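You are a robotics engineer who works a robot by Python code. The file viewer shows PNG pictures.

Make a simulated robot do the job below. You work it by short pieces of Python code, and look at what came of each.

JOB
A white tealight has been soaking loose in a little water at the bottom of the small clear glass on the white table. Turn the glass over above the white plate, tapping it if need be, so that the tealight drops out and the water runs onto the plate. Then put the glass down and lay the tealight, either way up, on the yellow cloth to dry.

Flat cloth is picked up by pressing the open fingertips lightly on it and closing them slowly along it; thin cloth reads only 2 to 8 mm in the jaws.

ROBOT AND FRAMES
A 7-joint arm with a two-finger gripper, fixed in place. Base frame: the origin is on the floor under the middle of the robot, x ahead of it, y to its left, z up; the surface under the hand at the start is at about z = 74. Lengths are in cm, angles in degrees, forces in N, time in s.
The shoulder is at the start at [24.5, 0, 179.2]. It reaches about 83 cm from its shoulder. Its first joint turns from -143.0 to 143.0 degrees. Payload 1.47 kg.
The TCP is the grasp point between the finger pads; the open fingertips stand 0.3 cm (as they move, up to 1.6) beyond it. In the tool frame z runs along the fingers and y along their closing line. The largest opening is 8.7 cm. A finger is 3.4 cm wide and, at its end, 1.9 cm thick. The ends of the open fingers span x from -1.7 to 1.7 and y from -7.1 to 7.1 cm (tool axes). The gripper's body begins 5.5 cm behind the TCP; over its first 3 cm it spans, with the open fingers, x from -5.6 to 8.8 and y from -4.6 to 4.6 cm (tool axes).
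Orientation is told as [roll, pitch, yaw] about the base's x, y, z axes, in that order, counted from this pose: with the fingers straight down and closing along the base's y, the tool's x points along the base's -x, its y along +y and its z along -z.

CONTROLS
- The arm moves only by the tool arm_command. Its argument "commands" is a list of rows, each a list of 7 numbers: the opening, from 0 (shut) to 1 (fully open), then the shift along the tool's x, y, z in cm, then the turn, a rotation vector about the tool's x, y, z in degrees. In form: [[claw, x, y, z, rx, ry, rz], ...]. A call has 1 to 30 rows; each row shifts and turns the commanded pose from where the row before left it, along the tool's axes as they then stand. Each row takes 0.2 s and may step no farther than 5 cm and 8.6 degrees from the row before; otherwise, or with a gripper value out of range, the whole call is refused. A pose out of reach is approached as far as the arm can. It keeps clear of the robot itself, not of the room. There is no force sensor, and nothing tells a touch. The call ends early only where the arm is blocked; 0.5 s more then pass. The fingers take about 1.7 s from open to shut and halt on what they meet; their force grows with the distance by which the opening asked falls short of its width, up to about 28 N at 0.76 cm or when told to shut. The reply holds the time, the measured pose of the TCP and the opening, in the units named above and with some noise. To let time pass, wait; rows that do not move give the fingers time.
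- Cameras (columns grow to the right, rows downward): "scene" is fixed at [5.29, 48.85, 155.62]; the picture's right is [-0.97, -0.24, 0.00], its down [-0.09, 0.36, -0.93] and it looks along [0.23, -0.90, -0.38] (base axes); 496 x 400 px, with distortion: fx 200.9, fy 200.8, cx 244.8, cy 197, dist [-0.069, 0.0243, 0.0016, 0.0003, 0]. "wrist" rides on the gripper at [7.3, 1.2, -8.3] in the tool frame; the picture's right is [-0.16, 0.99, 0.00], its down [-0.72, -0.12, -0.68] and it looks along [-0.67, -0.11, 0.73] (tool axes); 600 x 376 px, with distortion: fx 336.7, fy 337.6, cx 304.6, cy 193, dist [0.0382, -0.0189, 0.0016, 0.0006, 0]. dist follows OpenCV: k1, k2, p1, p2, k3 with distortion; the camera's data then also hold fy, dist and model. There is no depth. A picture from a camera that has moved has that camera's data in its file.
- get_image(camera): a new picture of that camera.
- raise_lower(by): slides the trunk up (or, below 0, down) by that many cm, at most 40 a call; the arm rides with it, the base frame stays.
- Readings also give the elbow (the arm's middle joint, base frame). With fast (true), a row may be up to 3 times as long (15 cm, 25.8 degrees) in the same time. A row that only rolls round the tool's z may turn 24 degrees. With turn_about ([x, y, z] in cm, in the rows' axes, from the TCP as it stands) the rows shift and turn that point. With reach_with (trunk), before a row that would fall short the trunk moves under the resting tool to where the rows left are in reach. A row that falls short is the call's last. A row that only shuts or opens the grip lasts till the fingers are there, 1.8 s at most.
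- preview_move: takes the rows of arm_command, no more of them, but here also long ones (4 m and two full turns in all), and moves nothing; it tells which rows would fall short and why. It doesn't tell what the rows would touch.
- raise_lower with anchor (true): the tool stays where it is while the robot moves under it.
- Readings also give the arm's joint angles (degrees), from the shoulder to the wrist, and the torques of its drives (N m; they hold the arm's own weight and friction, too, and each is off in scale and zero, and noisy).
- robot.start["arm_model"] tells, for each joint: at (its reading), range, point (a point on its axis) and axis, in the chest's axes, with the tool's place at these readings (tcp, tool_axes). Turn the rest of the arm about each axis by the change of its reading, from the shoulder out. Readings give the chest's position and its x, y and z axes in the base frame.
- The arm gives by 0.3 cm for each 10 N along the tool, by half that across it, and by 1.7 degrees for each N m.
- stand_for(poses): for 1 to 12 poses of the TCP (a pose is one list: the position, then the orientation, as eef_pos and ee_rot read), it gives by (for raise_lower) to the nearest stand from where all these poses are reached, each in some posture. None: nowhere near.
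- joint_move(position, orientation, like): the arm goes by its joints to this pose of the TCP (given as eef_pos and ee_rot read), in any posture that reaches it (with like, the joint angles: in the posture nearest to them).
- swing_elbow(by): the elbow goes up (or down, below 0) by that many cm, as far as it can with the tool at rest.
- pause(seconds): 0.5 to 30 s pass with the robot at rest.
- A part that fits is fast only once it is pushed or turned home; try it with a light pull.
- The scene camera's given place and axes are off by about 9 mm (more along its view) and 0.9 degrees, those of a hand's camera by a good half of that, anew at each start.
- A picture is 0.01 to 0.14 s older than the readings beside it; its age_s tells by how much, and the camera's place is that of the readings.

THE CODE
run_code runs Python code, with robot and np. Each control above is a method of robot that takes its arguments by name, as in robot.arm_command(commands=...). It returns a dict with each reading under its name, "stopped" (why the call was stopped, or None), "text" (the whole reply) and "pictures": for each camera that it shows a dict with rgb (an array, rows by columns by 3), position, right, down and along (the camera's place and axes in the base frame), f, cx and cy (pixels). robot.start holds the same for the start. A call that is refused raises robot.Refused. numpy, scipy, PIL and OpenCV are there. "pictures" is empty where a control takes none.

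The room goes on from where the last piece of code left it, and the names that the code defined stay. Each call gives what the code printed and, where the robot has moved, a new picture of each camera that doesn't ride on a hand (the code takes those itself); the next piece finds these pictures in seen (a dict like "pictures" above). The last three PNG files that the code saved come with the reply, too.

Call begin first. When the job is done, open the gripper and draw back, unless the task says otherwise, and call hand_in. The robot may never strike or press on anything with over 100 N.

Request:
begin()

```text
The code runs in /workdir/runs/start0.
t: 0.0
eef_pos: [69.59, -7.71, 157.15]
ee_rot: [0.0, -0.1, 0.0]
grip_width: 8.68
joint angles: [50.0, 37.4, -24.8, 3.6, 19.1, -39.3, 6.7]
joint torques: [-0.42, 8.64, 2.8, 3.21, 0.07, -0.03, -0.08]
elbow: [53.75, -9.53, 175.14]
trunk travel left (down, up): [-108.2, 15.8]
chest position: [-0.02, 0.01, 170.67]
chest axes: [[1.0, 0.0, 0.0], [0.0, 1.0, 0.0], [0.0, 0.0, 1.0]]
at 0 s; pictures: scene
```

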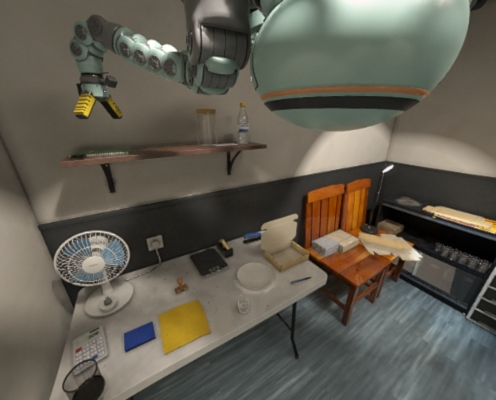

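```python
import cv2, json
from PIL import Image
print({k:v for k,v in robot.start.items() if k!='pictures' and k!='text'})
p=robot.start['pictures']['scene']
print({k:v for k,v in p.items() if k!='rgb'})
im=Image.fromarray(p['rgb']); im.crop((40,190,340,400)).resize((1200,840),Image.LANCZOS).save('s.png')
r=robot.get_image(camera='wrist')
print({k:v for k,v in r.items() if k!='pictures'})
w=r['pictures']['wrist']; print({k:v for k,v in w.items() if k!='rgb'})
Image.fromarray(w['rgb']).save('w.png')
```

```text
{'stopped': None, 't': 0.0, 'eef_pos': [69.59, -7.71, 157.15], 'ee_rot': [0.0, -0.1, 0.0], 'grip_width': 8.68, 'joint angles': [50.0, 37.4, -24.8, 3.6, 19.1, -39.3, 6.7], 'joint torques': [-0.42, 8.64, 2.8, 3.21, 0.07, -0.03, -0.08], 'elbow': [53.75, -9.53, 175.14], 'trunk travel left (down, up)': [-108.2, 15.8], 'chest position': [-0.02, 0.01, 170.67], 'chest axes': [[1.0, 0.0, 0.0], [0.0, 1.0, 0.0], [0.0, 0.0, 1.0]], 'arm_model': {'at': [49.97, 37.43, -24.79, 3.65, 19.15, -39.34, 6.69], 'range': [[-141.0, 141.0], [-24.0, 37.0], [-36.0, 36.0], [-17.0, 37.0], [-164.0, 164.0], [-39.0, 39.0], [-172.0, 172.0]], 'point': [[24.5, 0.0, 8.5], [29.25, -5.66, -4.96], [36.09, -10.74, -1.56], [53.73, -9.65, 4.69], [57.84, -9.17, 6.9], [69.6, -7.79, 4.63], [69.61, -7.79, -1.37]], 'axis': [[0.0, 0.0, -1.0], [-2.2971, -1.9295, 0.0], [0.488, -0.581, -1.8505], [-0.1733, -3.8256, 1.1554], [0.876, 0.1026, 0.4712], [0.3498, -2.9795, -0.0014], [0.0014, 0.0007, -1.0]], 'slides': [False, False, False, False, False, False, False], 'tcp': [69.63, -7.78, -13.61], 'tool_axes': [[-1.0, -0.0001, -0.0014], [-0.0001, 1.0, 0.0007], [0.0014, 0.0007, -1.0]]}}
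{'position': array([  5.29,  48.85, 155.62]), 'right': array([-0.9696, -0.2446,  0.    ]), 'down': array([-0.0918,  0.3639, -0.9269]), 'along': array([ 0.2267, -0.8988, -0.3753]), 'f': 200.9, 'cx': 244.8, 'cy': 197.0, 'fy': 200.8, 'dist': array([-0.069 ,  0.0243,  0.0016,  0.0003,  0.    ]), 'model': 'radial', 'age_s': 0.047}
{'stopped': None, 'text': 'taken', 'taken': ''}
{'position': array([ 62.4 ,  -6.71, 165.36]), 'right': array([ 1.576e-01,  9.875e-01, -6.000e-04]), 'down': array([ 0.7223, -0.1148,  0.682 ]), 'along': array([ 0.6734, -0.108 , -0.7313]), 'f': 336.7, 'cx': 304.6, 'cy': 193.0, 'fy': 337.6, 'dist': array([ 0.0382, -0.0189,  0.0016,  0.0006,  0.    ]), 'model': 'radial', 'age_s': 0.026}
at 0 s; pictures: s.png, w.png
```

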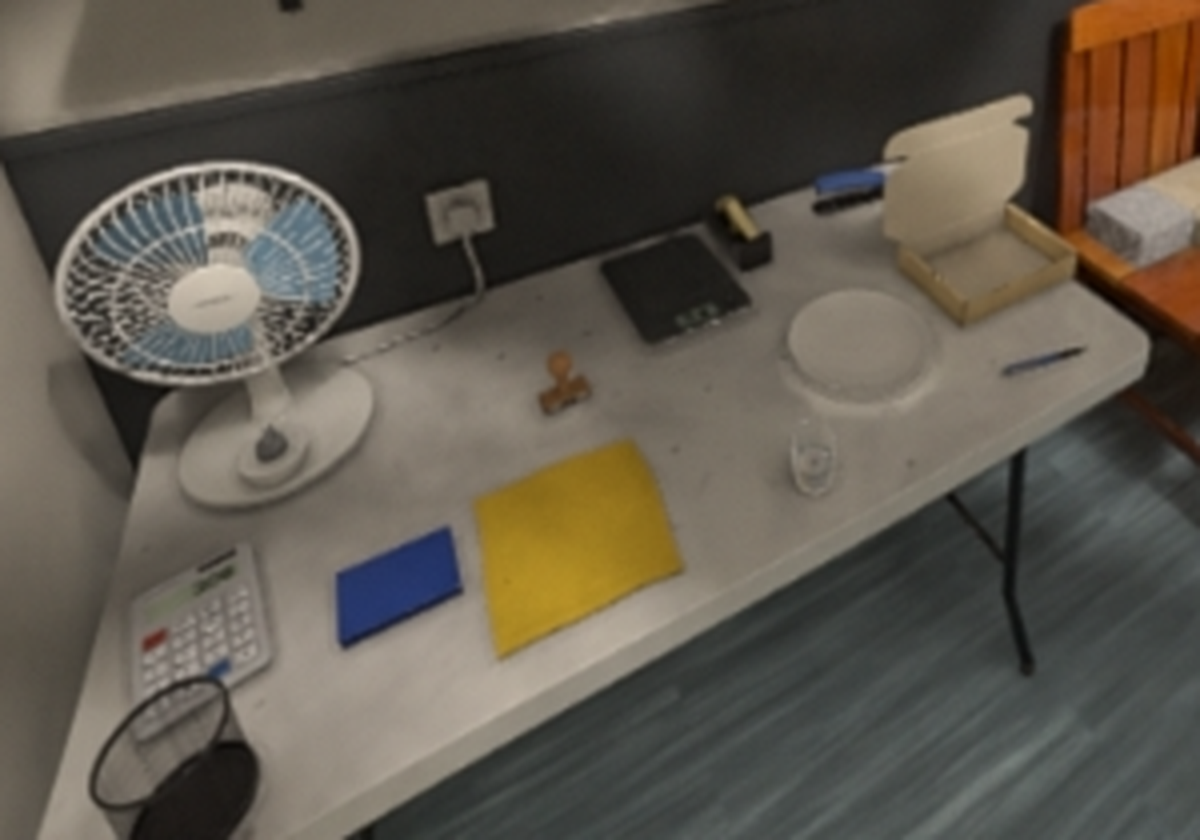

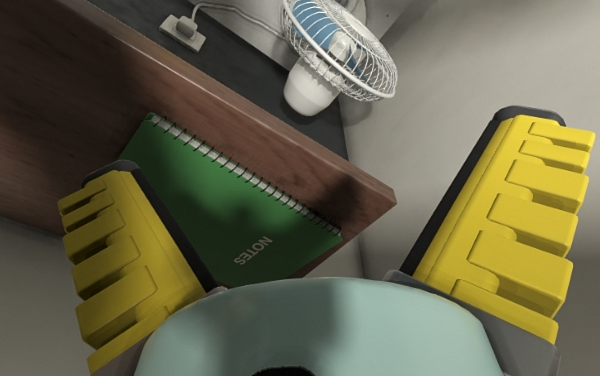

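```python
from scipy.spatial.transform import Rotation as Rot
def K(p): return np.array([[p['f'],0,p['cx']],[0,p.get('fy',p['f']),p['cy']],[0,0,1.]])
def ray(p,u,v):
    x=cv2.undistortPointsIter(np.array([[[u,v]]],float),K(p),np.array(p['dist'],float),None,None,(3,100,1e-9))[0,0]
    d=x[0]*np.array(p['right'])+x[1]*np.array(p['down'])+np.array(p['along'])
    return np.array(p['position'],float),d/np.linalg.norm(d)
def onz(p,u,v,z):
    o,d=ray(p,u,v); return o+d*(z-o[2])/d[2]
def proj(p,X):
    X=np.atleast_2d(np.array(X,float))-np.array(p['position'])
    c=np.stack([X@p['right'],X@p['down'],X@p['along']],1)
    return cv2.projectPoints(c,np.zeros(3),np.zeros(3),K(p),np.array(p['dist'],float))[0][:,0]
def tri(obs):
    A=np.zeros((3,3));b=np.zeros(3)
    for p,u,v in obs:
        o,d=ray(p,u,v);M=np.eye(3)-np.outer(d,d);A+=M;b+=M@o
    X=np.linalg.solve(A,b)
    return X,[np.round(proj(p,X)[0]-[u,v],1) for p,u,v in obs]
np.set_printoptions(precision=2,suppress=True,linewidth=150)
S0=p; W0=w
for n,(u,v) in dict(glassbase=(815,480),plate=(860,350),plateL=(780,360),plateR=(942,345),c1=(475,497),c2=(633,440),c3=(682,570),c4=(498,657),tabR=(1150,340),tabfront=(400,780),tabback=(400,320),tabback2=(800,190),fan=(275,440),stamp=(565,400),box1=(965,322),box2=(900,265),box3=(1075,275),pen=(1040,362),scale=(675,290),blue=(400,590),mesh=(200,800)).items():
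    print(n,onz(p,40+u/4-.4,190+v/4-.4,74))
print(tri([(p,40+460/4,190+212/4),(w,183,32)]))
print(tri([(p,61,163),(w,395,195)]))
im.crop((40,0,340,210)).resize((1200,840),Image.LANCZOS).save('s.png')
```

```text
glassbase [ 21.68 -13.38  74.  ]
plate [ 20.79 -34.53  74.  ]
plateL [ 30.88 -30.08  74.  ]
plateR [  9.97 -38.15  74.  ]
c1 [58.09 -1.4  74.  ]
c2 [ 44.32 -13.16  74.  ]
c3 [32.26  0.28 74.  ]
c4 [45.67 12.52 74.  ]
tabR [-18.32 -45.79  74.  ]
tabfront [47.95 22.78 74.  ]
tabback [ 86.35 -23.1   74.  ]
tabback2 [ 39.28 -70.46  74.  ]
fan [86.57 -1.4  74.  ]
stamp [ 55.47 -16.48  74.  ]
box1 [  7.27 -43.45  74.  ]
box2 [ 18.33 -53.87  74.  ]
box3 [ -8.51 -57.84  74.  ]
pen [ -3.26 -38.08  74.  ]
scale [ 50.32 -39.64  74.  ]
blue [58.98  9.69 74.  ]
mesh [62.86 27.79 74.  ]
(array([ 84.31, -38.08,  83.02]), [array([ 1. , -0.4]), array([2.6, 1.5])])
(array([ 86.31,  -1.55, 141.16]), [array([-0.1, -0. ]), array([-0.2, -0.2])])
at 0 s; pictures: s.png
```

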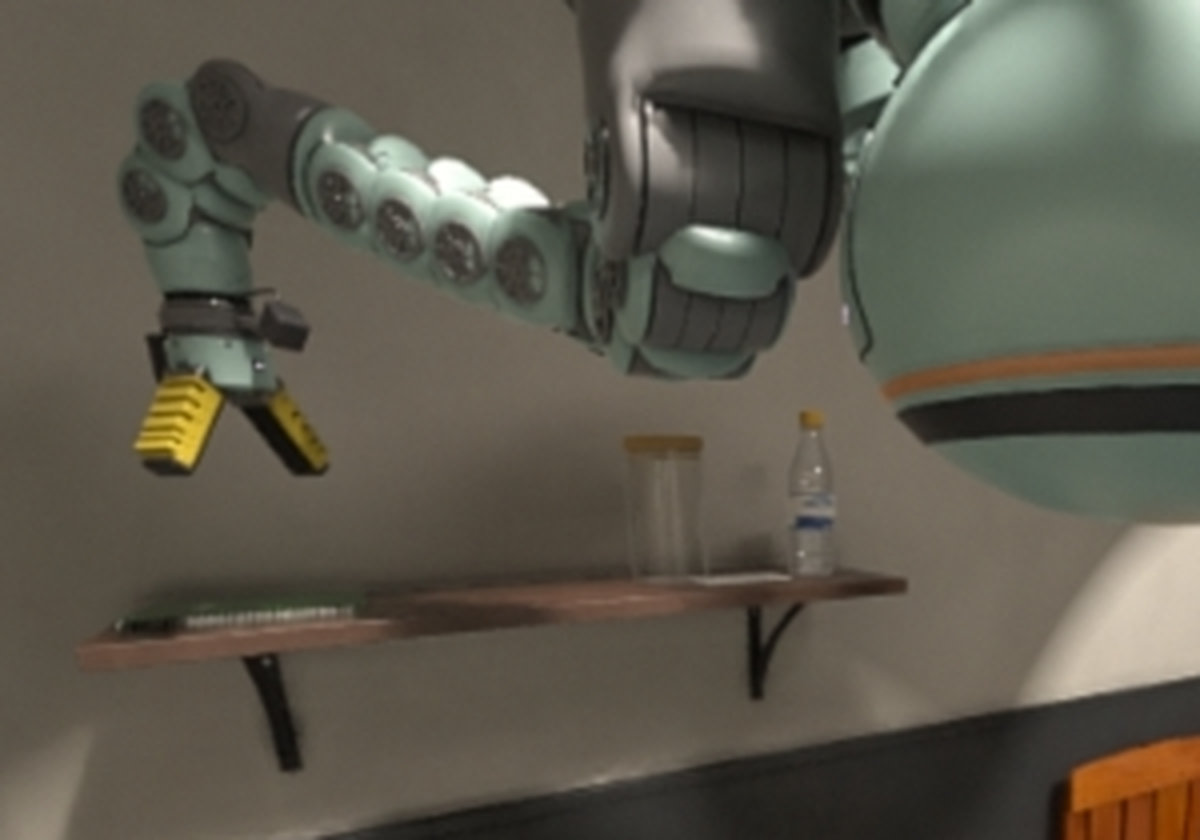

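```python
for uv in [(253,70),(300,122),(350,130),(400,114),(440,78),(468,20),(262,100)]:
    o,d=ray(p,*uv)
    print(uv,[round(np.linalg.norm(np.cross(np.array([0,0,z])-o,d)),1) for z in (160,165,170.67,175)])
for uv in [(61,163),(266,145),(252,142),(150,151)]:
    print(uv,onz(p,*uv,141.2))
for uv in [(395,195),(100,5),(250,105),(300,275)]:
    print(uv,onz(w,*uv,141.2))
R0=np.diag([-1.,1,-1])
def RM(e): return Rot.from_euler('xyz',e,degrees=True).as_matrix()@R0
def EU(R): return Rot.from_matrix(R@R0.T).as_euler('xyz',degrees=True)
def tool(az,tilt,roll=0):
    # az: azimuth the fingers point to, tilt: below horizontal, roll about tool z (0: camera up)
    a,t=np.radians([az,tilt])
    z=np.array([np.cos(a)*np.cos(t),np.sin(a)*np.cos(t),-np.sin(t)])
    x=np.array([np.cos(a)*np.sin(t),np.sin(a)*np.sin(t),np.cos(t)])
    R=np.stack([x,np.cross(z,x),z],1)
    return R@Rot.from_euler('z',roll,degrees=True).as_matrix()
def P(pos,R): return [float(v) for v in list(pos)+list(EU(R))]
print(robot.stand_for(poses=[P([22,-13,100],tool(180,90))]))
for az in (-135,-90,-45,0,45,90,135,180):
    print(az,robot.stand_for(poses=[P([21.7,-13.4,78.5],tool(az,20)),P([21,-34,86],tool(az,5,170))])['text'])
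```

```text
(253, 70) [np.float64(16.1), np.float64(15.4), np.float64(16.5), np.float64(18.4)]
(300, 122) [np.float64(7.3), np.float64(11.5), np.float64(16.8), np.float64(21.0)]
(350, 130) [np.float64(8.8), np.float64(13.0), np.float64(18.3), np.float64(22.5)]
(400, 114) [np.float64(14.1), np.float64(16.1), np.float64(19.7), np.float64(23.0)]
(440, 78) [np.float64(17.7), np.float64(17.9), np.float64(19.7), np.float64(22.0)]
(468, 20) [np.float64(20.0), np.float64(18.6), np.float64(18.4), np.float64(19.4)]
(262, 100) [np.float64(13.5), np.float64(14.7), np.float64(17.7), np.float64(20.8)]
(61, 163) [ 85.95  -1.36 141.2 ]
(266, 145) [ 21.22 -61.14 141.2 ]
(252, 142) [ 31.43 -72.52 141.2 ]
(150, 151) [ 70.31 -29.98 141.2 ]
(395, 195) [ 86.3   -1.54 141.2 ]
(100, 5) [ 66.37 -20.62 141.2 ]
(250, 105) [ 74.63 -13.04 141.2 ]
(300, 275) [ 98.5  -13.08 141.2 ]
{'stopped': None, 'text': 'by: -20.0', 'by': -20.0, 'pictures': {}}
-135 by: -50.0
-90 by: -50.0
-45 by: -50.0
0 by: None
45 by: None
90 by: None
135 by: None
180 by: -60.0
at 0 s; pictures: scene
```

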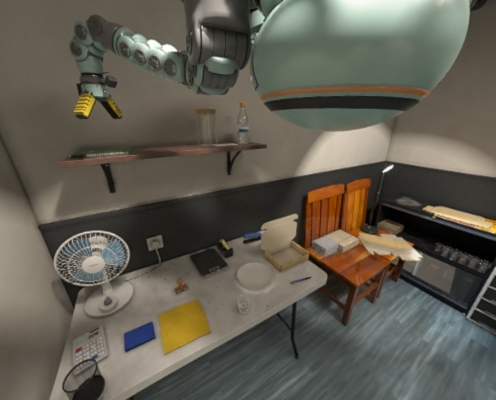

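```python
ST={'pos':np.array(robot.start['eef_pos']),'R':RM(robot.start['ee_rot']),'claw':1.0,'last':robot.start}
LOG=[robot.start]
def upd(r,show=True):
    ST['pos']=np.array(r['eef_pos'],float);ST['R']=RM(r['ee_rot']);ST['last']=r;LOG.append({k:v for k,v in r.items() if k!='pictures'})
    if show: print('t',r['t'],'pos',r['eef_pos'],'rot',r['ee_rot'],'w',r['grip_width'],'q',r['joint angles'],'elb',r['elbow'],'chest',r['chest position'][2],'STOP' if r['stopped'] else '',r['stopped'] or '')
    return r
def rows_for(way,claw=None,step=3.0,ang=6.0,start=None):
    claw=ST['claw'] if claw is None else claw
    p0,Ra=(ST['pos'],ST['R']) if start is None else start
    rows=[]
    for p1,Rb in way:
        p1=np.array(p1,float); Rb=Ra if Rb is None else Rb
        rv=Rot.from_matrix(Ra.T@Rb).as_rotvec()
        n=max(1,int(np.ceil(max(np.linalg.norm(p1-p0)/step,np.degrees(np.linalg.norm(rv))/ang))))
        Rc=Ra
        for i in range(n):
            rows.append([float(claw)]+[float(v) for v in Rc.T@((p1-p0)/n)]+[float(v) for v in np.degrees(rv/n)])
            Rc=Rc@Rot.from_rotvec(rv/n).as_matrix()
        p0,Ra=p1,Rb
    return rows
def run(rows,show=True,**kw):
    for i in range(0,len(rows),30):
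        r=robot.arm_command(commands=rows[i:i+30],**kw); upd(r,show and i+30>=len(rows))
        if r['stopped']: print(r['text']);break
    ST['claw']=rows[-1][0]
    return r
def go(pos,R=None,**kw):
    return run(rows_for([(pos,R)],**kw))
def prev(way,start=None):
    r=robot.preview_move(commands=rows_for(way,step=400,ang=179,start=start)); print(r['text']); return r
def snap(cam='wrist',name=None,scale=2,crop=None):
    q=robot.get_image(camera=cam)['pictures'][cam]
    if name: save(q,name,scale,crop)
    return q
def save(q,name,scale=2,crop=None):
    im=Image.fromarray(q['rgb'])
    if crop: im=im.crop(crop)
    im.resize((int(im.width*scale),int(im.height*scale)),Image.BICUBIC).save(name)
r=prev([([55,5,150],None),([50,5,135],None),([40,0,125],None)])
print(r.keys())
```

```text
would fall short: row 1, 2, 3 (row 1: joint 2, 3, 6 at its end (1 is at the shoulder); short by 15.6 cm and 1.0 degrees; the last pose is in reach with the trunk moved by 5.0 cm; with reach_with the robot looks for a place from which the rows are in reach)
dict_keys(['stopped', 'text', 'would fall short', 'pictures'])
at 0 s; pictures: scene
```

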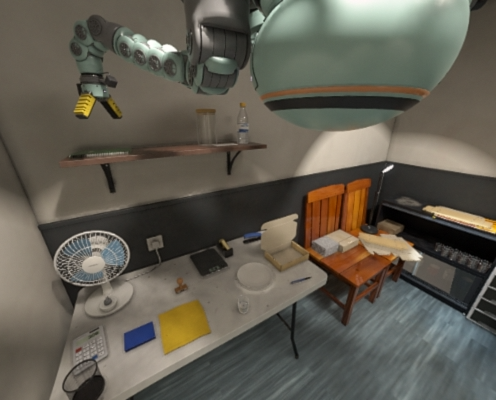

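```python
from scipy.optimize import least_squares
def rx(a): c,s=np.cos(a),np.sin(a); return np.array([[1,0,0],[0,c,-s],[0,s,c]])
def ry(a): c,s=np.cos(a),np.sin(a); return np.array([[c,0,s],[0,1,0],[-s,0,c]])
def rz(a): c,s=np.cos(a),np.sin(a); return np.array([[c,-s,0],[s,c,0],[0,0,1]])
LIM=np.array(robot.start['arm_model']['range'])
def fk(q,cz,full=False):
    q=np.radians(q);p_=np.array([24.5,0,cz]);R=rz(-q[0]);pts=[p_.copy()];ax=[]
    def adv(L):
        nonlocal p_
        p_=p_+R@np.array([0,0,-L]);pts.append(p_.copy())
    for i in range(3): R=R@ry(-q[1]);adv(4.7)
    for i in range(2): R=R@rx(-q[2]);adv(4.7)
    for i in range(4): R=R@ry(-q[3]);adv(4.7)
    R=R@rz(-q[4]);adv(4.82)
    R=R@ry(-q[5]);adv(4.7);R=R@ry(-q[5]);adv(4.7);R=R@ry(-q[5]);adv(6.0)
    R=R@rz(-q[6]);adv(12.24)
    Rt=R@R0
    return (p_,Rt,np.array(pts)) if full else (p_,Rt)
am=robot.start['arm_model']
a,b,c=fk(am['at'],0,True);print(a,b,c,sep='\n')
```

```text
[ 69.66  -7.78 -13.61]
[[-1. -0.  0.]
 [-0.  1.  0.]
 [-0.  0. -1.]]
[[ 24.5    0.     0.  ]
 [ 26.34  -2.19  -3.73]
 [ 29.26  -5.66  -4.96]
 [ 32.05  -8.99  -3.18]
 [ 36.1  -10.75  -1.56]
 [ 40.65 -10.6   -0.4 ]
 [ 45.13 -10.38   1.03]
 [ 49.5  -10.06   2.73]
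 [ 53.75  -9.66   4.69]
 [ 57.87  -9.18   6.9 ]
 [ 62.09  -8.69   9.17]
 [ 66.67  -8.15   8.26]
 [ 69.63  -7.8    4.63]
 [ 69.64  -7.79  -1.37]
 [ 69.66  -7.78 -13.61]]
at 0 s; pictures: none, as the robot has not moved
```

```python
def ik(pos,R,cz,q0,wreg=0.002):
    q0=np.clip(np.array(q0,float),LIM[:,0]+.01,LIM[:,1]-.01)
    sc=np.array([1,3,2,4,1,3,1.])
    def f(q):
        a,b=fk(q,cz)
        return np.r_[a-pos,np.degrees(Rot.from_matrix(b.T@R).as_rotvec())*0.3,wreg*sc*(q-q0)]
    s=least_squares(f,q0,bounds=(LIM[:,0],LIM[:,1]),x_scale=1/sc,max_nfev=60)
    return s.x,np.linalg.norm(s.fun[:6])
def margin(q): return np.min(np.minimum(q-LIM[:,0],LIM[:,1]-q)*np.array([1,3,2,4,1,3,1.]))
rng=np.random.default_rng(0)
import time
t0=time.time()
for az in (-45,-90,-130):
  for cz in (115,125):
    sols=[]
    for k in range(14):
        q,e=ik(np.array([21.7,-13.4,78.5]),tool(az,20),cz,rng.uniform(LIM[:,0],LIM[:,1])*0.7)
        if e<0.1: sols.append((margin(q),q))
    sols.sort(key=lambda s:-s[0])
    print(az,cz,len(sols))
    for m,q in sols[:4]: 
        pts=fk(q,cz,True)[2]
        print('   ',round(m),q.round(0),'elb',pts[8].round(0),'wr',pts[11].round(0))
print(time.time()-t0)
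```

```text
-45 115 0
-45 125 9
    16 [  85.  -16.   28.   19.   -5.   19. -144.] elb [ 9. 10. 99.] wr [ 8.  2. 87.]
    15 [  92.  -15.   28.   19.  -13.   20. -139.] elb [10. 11. 98.] wr [ 8.  2. 87.]
    14 [108. -12.  28.  19. 150. -23.  49.] elb [12. 11. 97.] wr [ 8.  2. 87.]
    5 [  35.  -22.   15.   22. -139.  -16.   -2.] elb [  2.   5. 100.] wr [ 7.  1. 88.]
-90 115 0
-90 125 11
    20 [ -6. -17. -23.  25.  64.  24. 133.] elb [11. 10. 97.] wr [20.  7. 87.]
    14 [ 36. -19. -13.  26.  51.  15. 137.] elb [15. 15. 97.] wr [21.  8. 87.]
    13 [ 39. -20. -12.  26.  51.  15. 138.] elb [15. 16. 97.] wr [21.  8. 87.]
    13 [ 40. -20. -11.  26.  50.  15. 138.] elb [15. 16. 97.] wr [21.  8. 87.]
-130 115 3
    6 [-24. -10. -31.  34.  64.  37. 103.] elb [21. 10. 89.] wr [33.  4. 87.]
    3 [-19. -10. -34.  34.  59.  34. 104.] elb [22. 11. 90.] wr [33.  4. 87.]
    0 [ -17.  -10.  -36.   34. -123.  -33.  -75.] elb [22. 12. 90.] wr [33.  4. 87.]
-130 125 8
    25 [ 51. -13. -23.  23.  53.  22. 123.] elb [29. 13. 96.] wr [34.  4. 87.]
    17 [-124.  -18.   27.   24.  -61.   27. -142.] elb [43. -3. 99.] wr [36.  1. 88.]
    17 [ 13. -10. -17.  25. -95. -33. -61.] elb [23. 10. 94.] wr [33.  4. 87.]
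    15 [-112.  -17.   29.   24.  -67.   29. -143.] elb [41. -5. 99.] wr [36.  1. 88.]
6.615172624588013
at 0 s; pictures: none, as the robot has not moved
```

```python
def curq(): return np.array(ST['last']['joint angles'],float)
def curz(): return ST['last']['chest position'][2]
def jway(qs,cz,n=8):
    way=[]
    for a,b in zip(qs[:-1],qs[1:]):
        for s in np.linspace(0,1,n+1)[1:]:
            way.append(fk(np.array(a)*(1-s)+np.array(b)*s,cz))
    return way
qs=[curq(),[15,34,-22,4,19,-36,10],[15,12,-20,12,30,-15,50]]
way=jway(qs,curz(),8)
for a,b in way: print(a.round(0),EU(b).round(0),round((a[:2]-[74.6,-13])@[-.69,.72],1))
rows=rows_for(way,step=4.5,ang=8);print(len(rows))
print(robot.preview_move(commands=rows[:30])['text'])
```

```text
[ 71.  -4. 157.] [ 1. -1.  3.] 9.0
[ 71.  -1. 156.] [ 3. -1.  7.] 11.0
[ 71.   3. 156.] [ 4. -2. 10.] 13.3
[ 72.   6. 155.] [ 5. -3. 13.] 15.8
[ 71.  10. 155.] [ 6. -3. 16.] 18.5
[ 71.  13. 154.] [ 8. -4. 19.] 21.4
[ 70.  17. 154.] [ 9. -5. 22.] 24.4
[ 69.  20. 153.] [10. -5. 25.] 27.6
[ 70.  23. 151.] [19. -8. 18.] 29.0
[ 71.  26. 149.] [29. -9.  9.] 30.2
[ 72.  28. 148.] [39. -8. -0.] 31.0
[ 73.  29. 147.] [ 48.  -4. -10.] 31.3
[ 74.  30. 145.] [ 56.   2. -20.] 31.1
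[ 75.  29. 144.] [ 62.   9. -29.] 30.4
[ 75.  29. 142.] [ 66.  17. -38.] 29.3
[ 76.  27. 140.] [ 69.  26. -48.] 27.9
24
every row is in reach
at 0 s; pictures: scene
```

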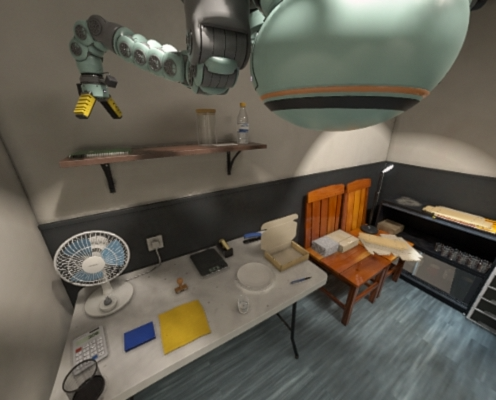

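```python
for uv in [(165,395),(100,640),(40,835)]:
    X=onz(p,40+uv[0]/4,190+uv[1]/4,74);print(X,X[:2]@[.72,.69])
qs=[curq(),[35,32,-22,4,19,-36,8],[35,14,-16,8,25,-25,10],[35,-5,-15,14,40,-15,40]]
way=jway(qs,curz(),5)
for a,b in way: print(a.round(0),EU(b).round(0),'shelf',round((a[:2]-[74.6,-13])@[-.69,.72],1),'t',round(a[:2]@[.72,.69]))
rows=rows_for(way,step=4.5,ang=8);print(len(rows))
print(robot.preview_move(commands=rows[:30])['text'])
```

```text
[106.07  -2.91  74.  ] 74.35846967116356
[83.28 21.07 74.  ] 74.50368854481205
[72.82 32.07 74.  ] 74.55912858975064
[ 70.  -5. 156.] [ 3. -0.  2.] shelf 8.3 t 47
[ 71.  -3. 154.] [ 6. -1.  3.] shelf 9.6 t 49
[ 72.  -0. 153.] [ 9. -1.  5.] shelf 11.1 t 51
[ 72.   2. 151.] [11. -1.  6.] shelf 12.7 t 53
[ 72.   5. 150.] [14. -1.  7.] shelf 14.5 t 55
[ 73.   6. 146.] [23. -2.  2.] shelf 15.1 t 57
[ 73.   8. 141.] [31. -1. -4.] shelf 15.9 t 58
[ 73.   9. 137.] [ 38.   1. -11.] shelf 17.0 t 58
[ 72.  10. 132.] [ 44.   4. -18.] shelf 18.4 t 58
[ 70.  11. 127.] [ 47.   8. -26.] shelf 20.2 t 58
[ 68.  13. 124.] [ 51.  17. -36.] shelf 23.5 t 58
[ 65.  15. 121.] [ 52.  27. -48.] shelf 26.9 t 58
[ 62.  17. 119.] [ 49.  37. -61.] shelf 30.4 t 56
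[ 58.  19. 116.] [ 41.  45. -79.] shelf 34.3 t 55
[ 53.  20. 114.] [  28.   51. -101.] shelf 38.5 t 52
26
every row is in reach
at 0 s; pictures: scene
```

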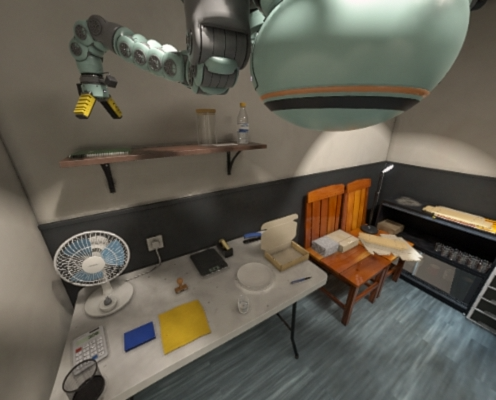

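```python
print(tri([(p,93,264),(w,360,50)]))
qs=[curq(),[35,32,-22,4,19,-36,8],[35,19,-14,4,19,-36,8],[35,2,-10,6,19,-25,8]]
way=jway(qs,curz(),5)
for a,b in way: print(a.round(0),EU(b).round(0),'shelf',round((a[:2]-[74.6,-13])@[-.69,.72],1),'t',round(a[:2]@[.72,.69]))
rows=rows_for(way,step=4.5,ang=8);print(len(rows))
print(robot.preview_move(commands=rows[:30])['text'])
```

```text
(array([88.45, -0.55, 95.99]), [array([-2.9,  0.2]), array([-4.1, -3.6])])
[ 70.  -5. 156.] [ 3. -0.  2.] shelf 8.3 t 47
[ 71.  -3. 154.] [ 6. -1.  3.] shelf 9.6 t 49
[ 72.  -0. 153.] [ 9. -1.  5.] shelf 11.1 t 51
[ 72.   2. 151.] [11. -1.  6.] shelf 12.7 t 53
[ 72.   5. 150.] [14. -1.  7.] shelf 14.5 t 55
[ 70.   4. 145.] [19.  5.  4.] shelf 15.2 t 54
[ 68.   4. 141.] [24. 11.  2.] shelf 16.6 t 52
[ 66.   4. 136.] [28. 18. -1.] shelf 18.7 t 50
[ 62.   5. 132.] [31. 25. -2.] shelf 21.4 t 48
[ 58.   6. 128.] [35. 33. -3.] shelf 24.8 t 46
[ 55.   9. 123.] [38. 35. -7.] shelf 28.8 t 46
[ 52.  11. 119.] [ 39.  38. -11.] shelf 33.4 t 45
[ 47.  15. 115.] [ 40.  42. -17.] shelf 38.7 t 44
[ 42.  18. 112.] [ 38.  45. -22.] shelf 44.6 t 43
[ 36.  21. 110.] [ 35.  49. -29.] shelf 51.0 t 41
25
every row is in reach
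at 0 s; pictures: scene
```

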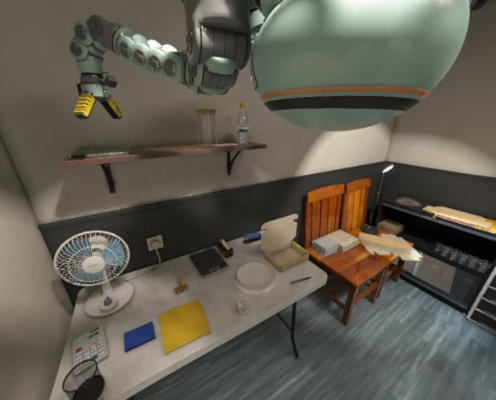

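```python
run(rows)
print(fk(curq(),curz())[0])
w1=snap('wrist','w.png')
```

```text
t 5.5 pos [36.21, 21.1, 109.68] rot [35.0, 49.1, -28.7] w 8.68 q [37.6, 6.7, -10.4, -1.8, 24.0, -19.6, 1.7] elb [37.0, -0.28, 135.85] chest 170.67  
[ 36.36  21.   109.66]
at 6 s; pictures: scene, w.png
```

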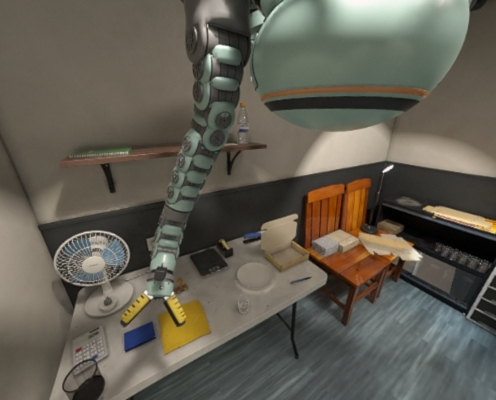

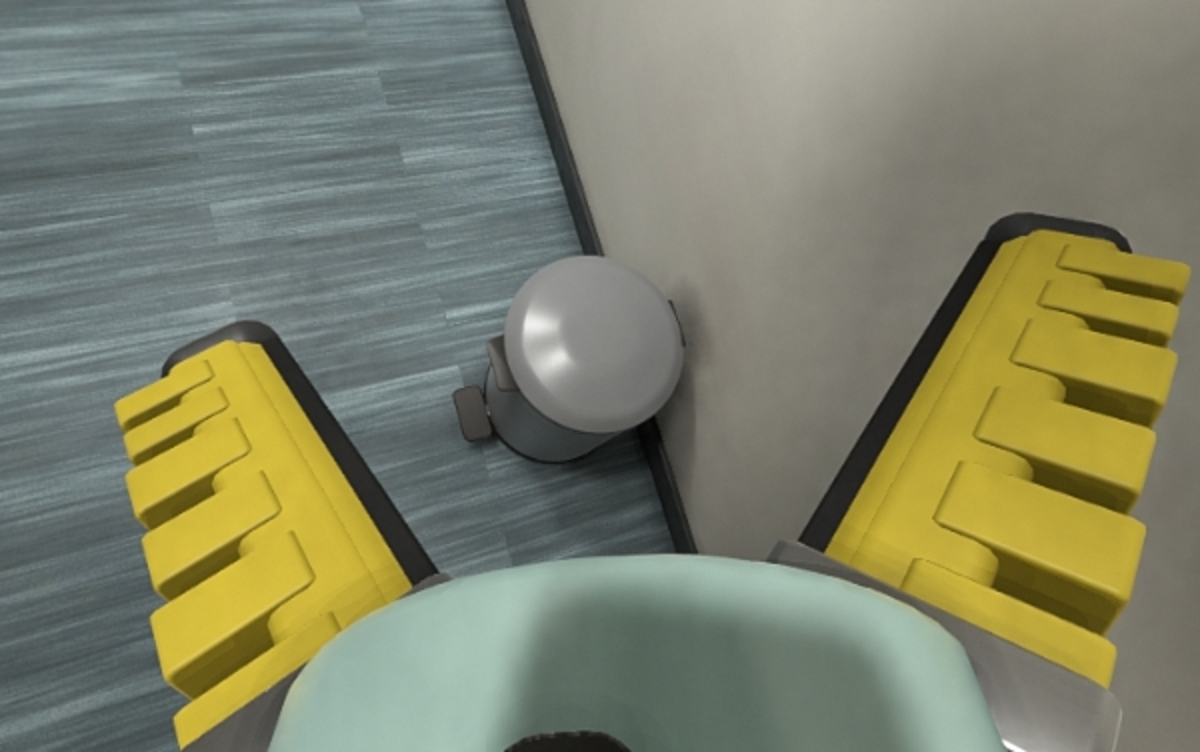

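```python
def iks(pos,R,cz,n=12,seeds=[]):
    sols=[]
    for k in range(n+len(seeds)):
        q0=seeds[k] if k<len(seeds) else rng.uniform(LIM[:,0],LIM[:,1])*0.7
        q,e=ik(np.array(pos,float),R,cz,q0)
        if e<0.1: sols.append((margin(q),q))
    sols.sort(key=lambda s:-s[0]); return sols
for az in (-60,-90,-120):
    print(az)
    for m,q in iks([23,-15,112],tool(az,45),curz(),10,[[20,-10,-15,15,50,10,120]])[:5]:
        print('  ',round(m),q.round(0),fk(q,curz(),True)[2][8].round(0))
```

```text
-60
   34 [  82.  -13.   14.   20.  -62.    7. -106.] [ 15.   9. 139.]
   25 [  60.  -14.   13.   20.   -7.    3. -147.] [ 12.   7. 139.]
   24 [  39.  -16.   10.   20. -104.   -5.  -39.] [  9.   5. 140.]
   22 [ 26. -17.   8.  21.  91.   7. 132.] [  8.   3. 140.]
   19 [ -9. -18.  -1.  22. 102.  14. 132.] [  7.  -2. 141.]
-90
   31 [ 75. -14.   2.  22. 108.   4.  86.] [ 20.  11. 138.]
   29 [ 92. -14.   3.  22.  41.  -1. 143.] [ 23.  12. 138.]
   29 [ 39. -14.  -0.  22. -70. -12. -74.] [ 15.   8. 138.]
   29 [ 34. -14.  -1.  22. -68. -13. -72.] [ 14.   7. 138.]
   29 [ 34. -14.  -1.  22. 112.  13. 108.] [ 14.   7. 138.]
-120
   40 [ 54. -11.  -8.  22. 105.  17. 105.] [ 24.   9. 137.]
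   39 [ 60. -11.  -9.  21. 102.  15. 103.] [ 25.   9. 137.]
   34 [ 94. -13. -11.  21.  82.   7.  95.] [ 31.   9. 138.]
   27 [-93. -15.  14.  23.  50. -29.  25.] [ 33. -12. 140.]
   21 [-13. -11.   3.  24. -26. -32. -40.] [ 18.  -3. 137.]
at 6 s; pictures: none, as the robot has not moved
```

```python
def jm(pos,R,like):
    r=robot.joint_move(position=[float(v) for v in pos],orientation=[float(v) for v in EU(R)],like=[float(v) for v in like]); return upd(r)
jm([23,-15,112],tool(-90,45),[34,-14,-1,22,-68,-13,-72])
w2=snap('wrist','w.png')
```

```text
Traceback (most recent call last):
  File "code12", line 4, in <module>
    jm([23,-15,112],tool(-90,45),[34,-14,-1,22,-68,-13,-72])
    ~~^^^^^^^^^^^^^^^^^^^^^^^^^^^^^^^^^^^^^^^^^^^^^^^^^^^^^^
  File "code12", line 3, in jm
    r=robot.joint_move(position=[float(v) for v in pos],orientation=[float(v) for v in EU(R)],like=[float(v) for v in like]); return upd(r)
Refused: it found no way there; nothing moved
at 6 s; pictures: scene
```

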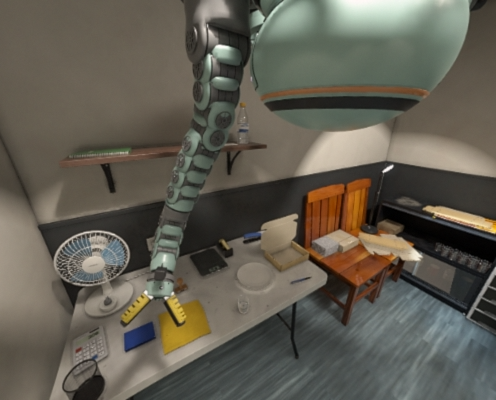

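```python
qT=iks([23,-15,112],tool(-90,45),curz(),0,[[34,-14,-1,22,-68,-13,-72]])[0][1]
q0=curq()
for s in np.linspace(0,1,9):
    a,b=fk(q0*(1-s)+qT*s,curz());print(s,a.round(0),b[:,2].round(2))
def jq(q):
    a,b=fk(q,curz()); return jm(a,b,q)
for s in (0.5,1.0):
    jq(q0*(1-s)+qT*s)
w2=snap('wrist','w.png')
```

```text
0.0 [ 36.  21. 110.] [-0.26  0.8  -0.54]
0.125 [ 34.  18. 105.] [-0.28  0.67 -0.68]
0.25 [ 31.  14. 102.] [-0.3   0.51 -0.81]
0.375 [ 28.   9. 100.] [-0.3   0.31 -0.9 ]
0.5 [26.  3. 99.] [-0.29  0.09 -0.95]
0.625 [ 24.  -2. 100.] [-0.26 -0.14 -0.95]
0.75 [ 23.  -7. 103.] [-0.21 -0.36 -0.91]
0.875 [ 22. -12. 107.] [-0.12 -0.56 -0.82]
1.0 [ 23. -15. 112.] [-0.   -0.71 -0.71]
t 7.6 pos [25.95, 3.43, 99.47] rot [9.9, 14.5, 17.7] w 8.68 q [33.7, -3.7, -5.2, 10.3, -20.5, -16.3, -34.6] elb [25.42, 3.85, 134.07] chest 170.71  
Traceback (most recent call last):
  File "code13", line 9, in <module>
    jq(q0*(1-s)+qT*s)
    ~~^^^^^^^^^^^^^^^
  File "code13", line 7, in jq
    a,b=fk(q,curz()); return jm(a,b,q)
                             ~~^^^^^^^
  File "code12", line 3, in jm
    r=robot.joint_move(position=[float(v) for v in pos],orientation=[float(v) for v in EU(R)],like=[float(v) for v in like]); return upd(r)
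Refused: it found no way there; nothing moved
at 8 s; pictures: scene
```

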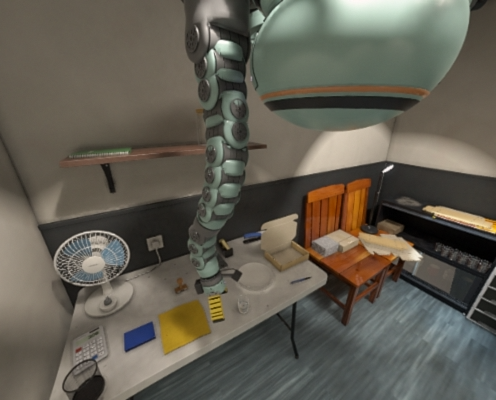

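```python
w2=snap('wrist','w.png')
for az,ti,pos in ((-90,55,[23,-12,105]),(-120,55,[23,-12,105]),(-150,55,[23,-12,105]),(-60,55,[23,-12,105])):
    print(az,end=' ');prev([(pos,tool(az,ti))])
```

```text
-90 every row is in reach
-120 every row is in reach
-150 every row is in reach
-60 every row is in reach
at 8 s; pictures: scene, w.png
```

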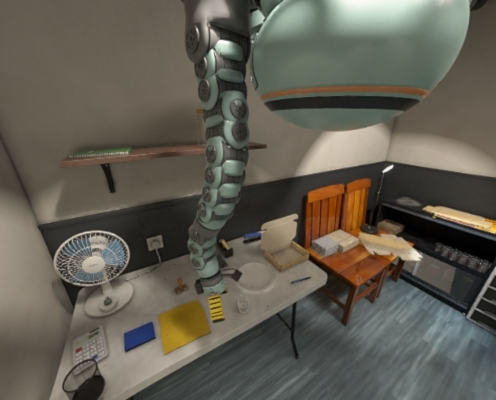

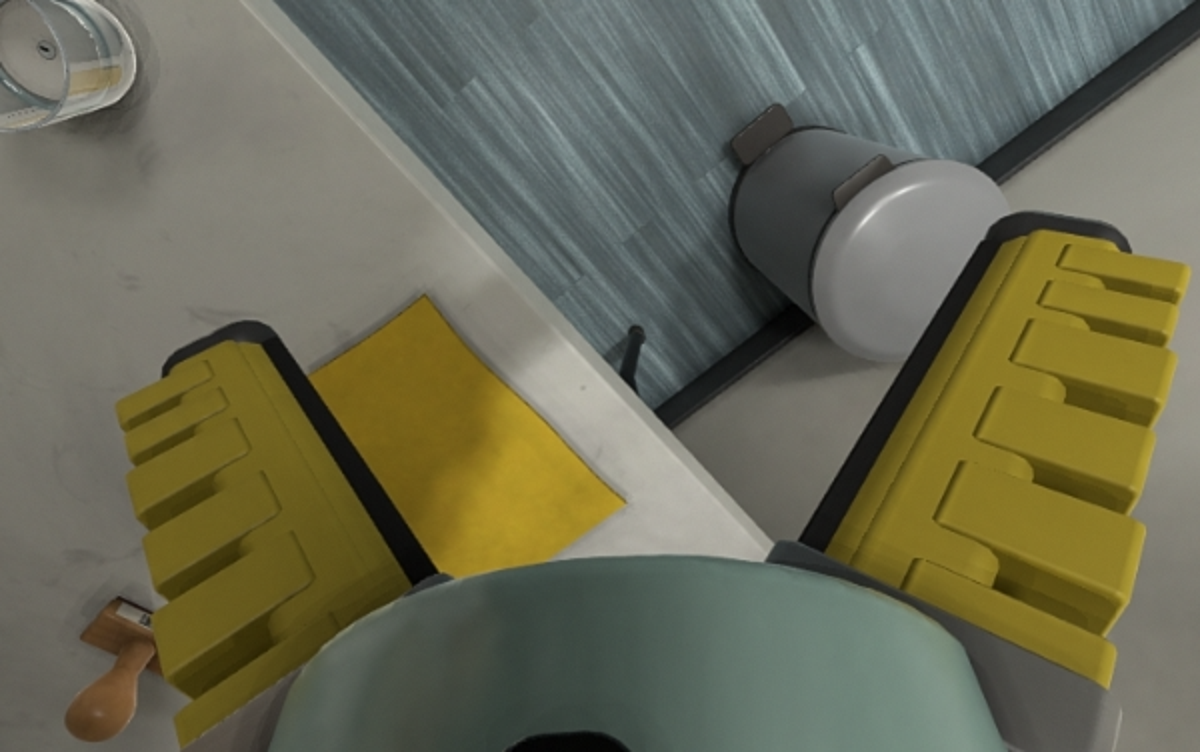

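```python
r=prev([([22,-18,106],tool(-110,42))])
if 'every row' in r['text']:
    go([22,-18,106],tool(-110,42))
w3=snap('wrist','w.png')
```

```text
every row is in reach
t 10.4 pos [21.94, -18.08, 105.84] rot [0.3, 48.1, 70.1] w 8.68 q [9.2, -5.9, 1.0, 12.4, -55.1, -19.8, -37.6] elb [20.41, 0.24, 134.29] chest 170.69
at 10 s; pictures: scene, w.png
```

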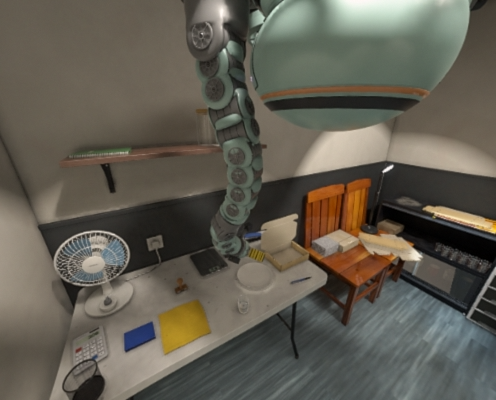

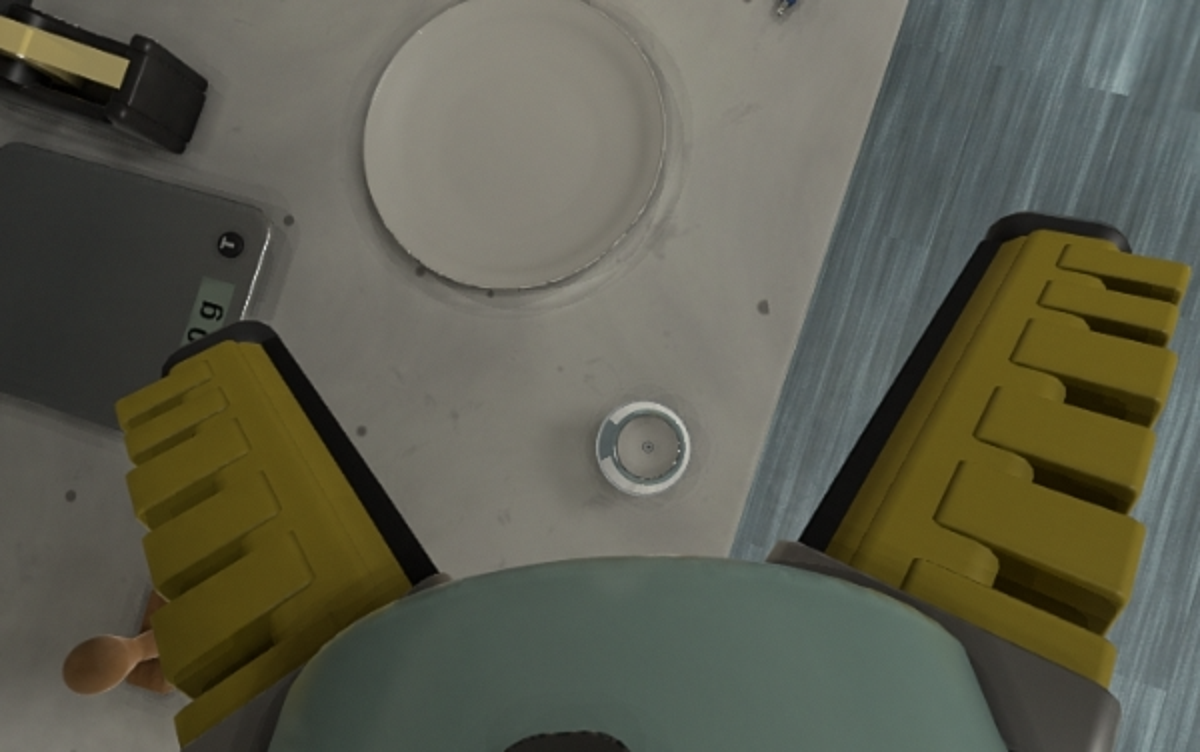

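```python
def h(u,v,s=2): return ((u+.5)/s-.5,(v+.5)/s-.5)
print(tri([(w2,*h(45,47)),(w3,*h(648,447))]))
print(tri([(w2,*h(100,707)),(w3,*h(93,665))]))
print(w3['position'])
r=prev([([26,-6,104],tool(-110,32))])
if 'every row' in r['text']:
    go([26,-6,104],tool(-110,32))
w4=snap('wrist','w.png')
```

```text
(array([ 23.68, -17.38,  75.1 ]), [array([-0.3, -1.3]), array([-0.7,  0.3])])
(array([ 58.87, -20.48,  78.49]), [array([0.1, 0.3]), array([ 0.3, -0.2])])
[ 21.38 -16.46 116.93]
would fall short: row 1 (row 1: the arm is stretched; short by 5.8 cm and 4.0 degrees; the last pose is in reach with the trunk moved by -10.0 cm; with reach_with the robot looks for a place from which the rows are in reach)
at 10 s; pictures: scene, w.png
```

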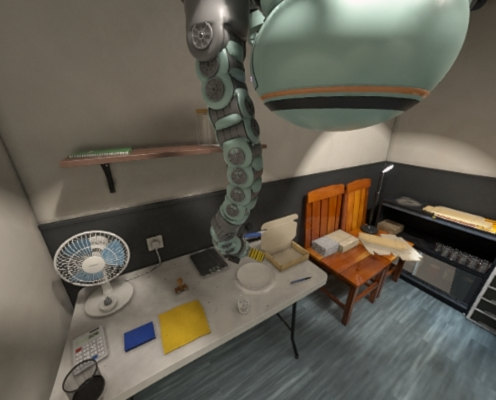

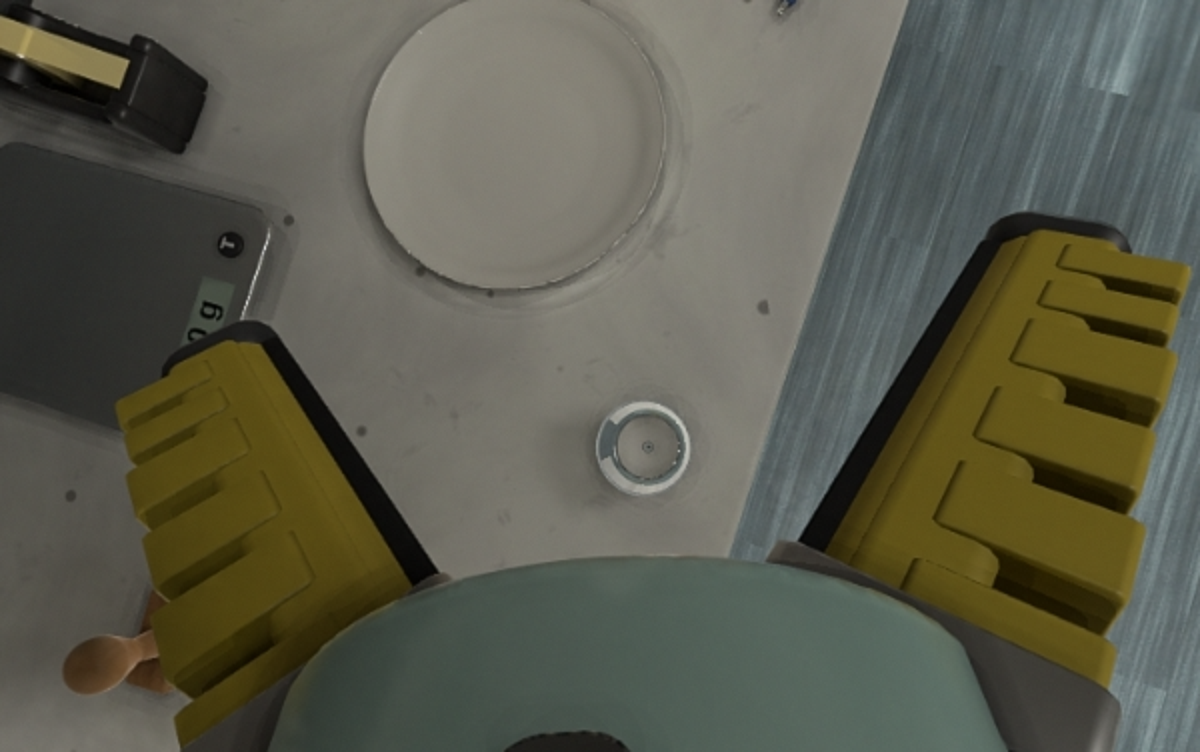

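```python
upd(robot.raise_lower(by=-10))
w4=snap('wrist','w.png')
r=prev([([26,-6,96],tool(-110,30))])
if 'every row' in r['text']:
    go([26,-6,96],tool(-110,30))
    w5=snap('wrist','w2.png')
```

```text
t 12.2 pos [22.01, -18.06, 95.93] rot [0.3, 47.9, 70.1] w 8.68 q [12.2, -5.9, 0.8, 12.4, -57.3, -19.4, -38.6] elb [20.51, 0.3, 124.19] chest 160.81  
would fall short: row 1 (row 1: the arm is stretched; short by 3.9 cm and 4.0 degrees; the last pose is in reach with the trunk moved by -10.0 cm; with reach_with the robot looks for a place from which the rows are in reach)
at 12 s; pictures: scene, w.png
```

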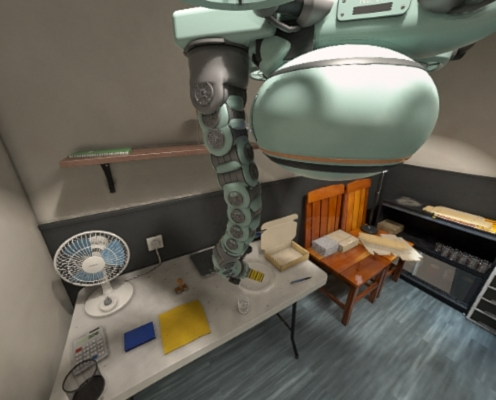

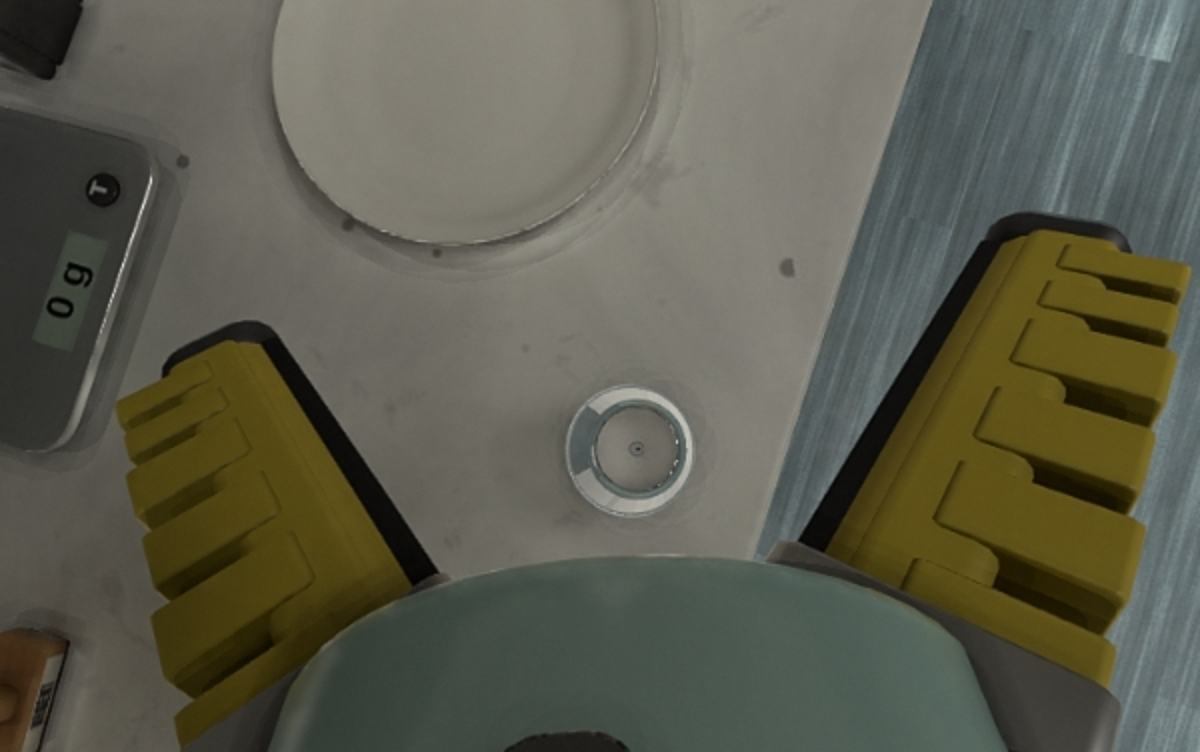

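```python
upd(robot.raise_lower(by=-14,anchor=True))
r=prev([([26,-4,94],tool(-110,25))])
if 'every row' in r['text']:
    go([26,-4,94],tool(-110,25))
    w5=snap('wrist','w2.png')
```

```text
t 13.6 pos [21.92, -18.02, 96.04] rot [0.5, 48.1, 70.1] w 8.68 q [12.8, -9.6, 0.9, 18.7, -51.4, -22.2, -51.7] elb [17.68, 1.03, 122.21] chest 157.16  
would fall short: row 1 (row 1: the arm is stretched; short by 3.5 cm and 4.0 degrees; the last pose is in reach with the trunk moved by -10.0 cm; with reach_with the robot looks for a place from which the rows are in reach)
at 14 s; pictures: scene
```

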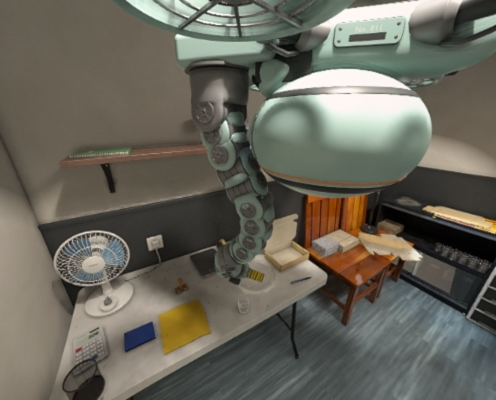

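```python
print(LOG[-1]['text'])
s1=seen['scene'];save(s1,'s.png',2.4)
for m,q in iks([24,-14,102],tool(-110,35),curz(),14,[[70,-10,-5,20,-70,-15,-80]])[:10]:
    print('  ',round(m),q.round(0),fk(q,curz(),True)[2][8].round(0))
```

```text
t: 13.6
eef_pos: [21.92, -18.02, 96.04]
ee_rot: [0.5, 48.1, 70.1]
grip_width: 8.68
joint angles: [12.8, -9.6, 0.9, 18.7, -51.4, -22.2, -51.7]
joint torques: [-0.81, -0.86, 1.05, 2.63, -0.93, -0.51, -0.05]
elbow: [17.68, 1.03, 122.21]
out of reach, approached as far as the arm can: row 1
trunk travel left (down, up): [-94.5, 29.5]
chest position: [0.02, -0.02, 157.16]
chest axes: [[1.0, 0.0, 0.0], [0.0, 1.0, 0.0], [0.0, 0.0, 1.0]]
   36 [ 26. -12. -11.  22. -86. -22. -61.] [ 20.   9. 125.]
   34 [ 46. -13. -12.  22.  81.  17. 117.] [ 23.  12. 125.]
   33 [  50.  -13.  -12.   22. -102.  -16.  -63.] [ 23.  12. 125.]
   24 [ 98. -15.  -9.  22.  22.   6. 148.] [ 31.  13. 126.]
   16 [ 125.  -16.   -5.   22.  -50.    6. -150.] [ 36.  11. 126.]
   8 [-30. -11.  -4.  25. -42. -36. -40.] [ 17.  -2. 124.]
   6 [-87. -13.  15.  25.  47. -37.  21.] [ 32.  -9. 126.]
   1 [ 140.  -17.   -2.   22.  -68.    9. -136.] [ 37.  10. 126.]
   0 [ 114.  -16.   -7.   22.  -24.    5. -172.] [ 34.  12. 126.]
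at 14 s; pictures: s.png
```

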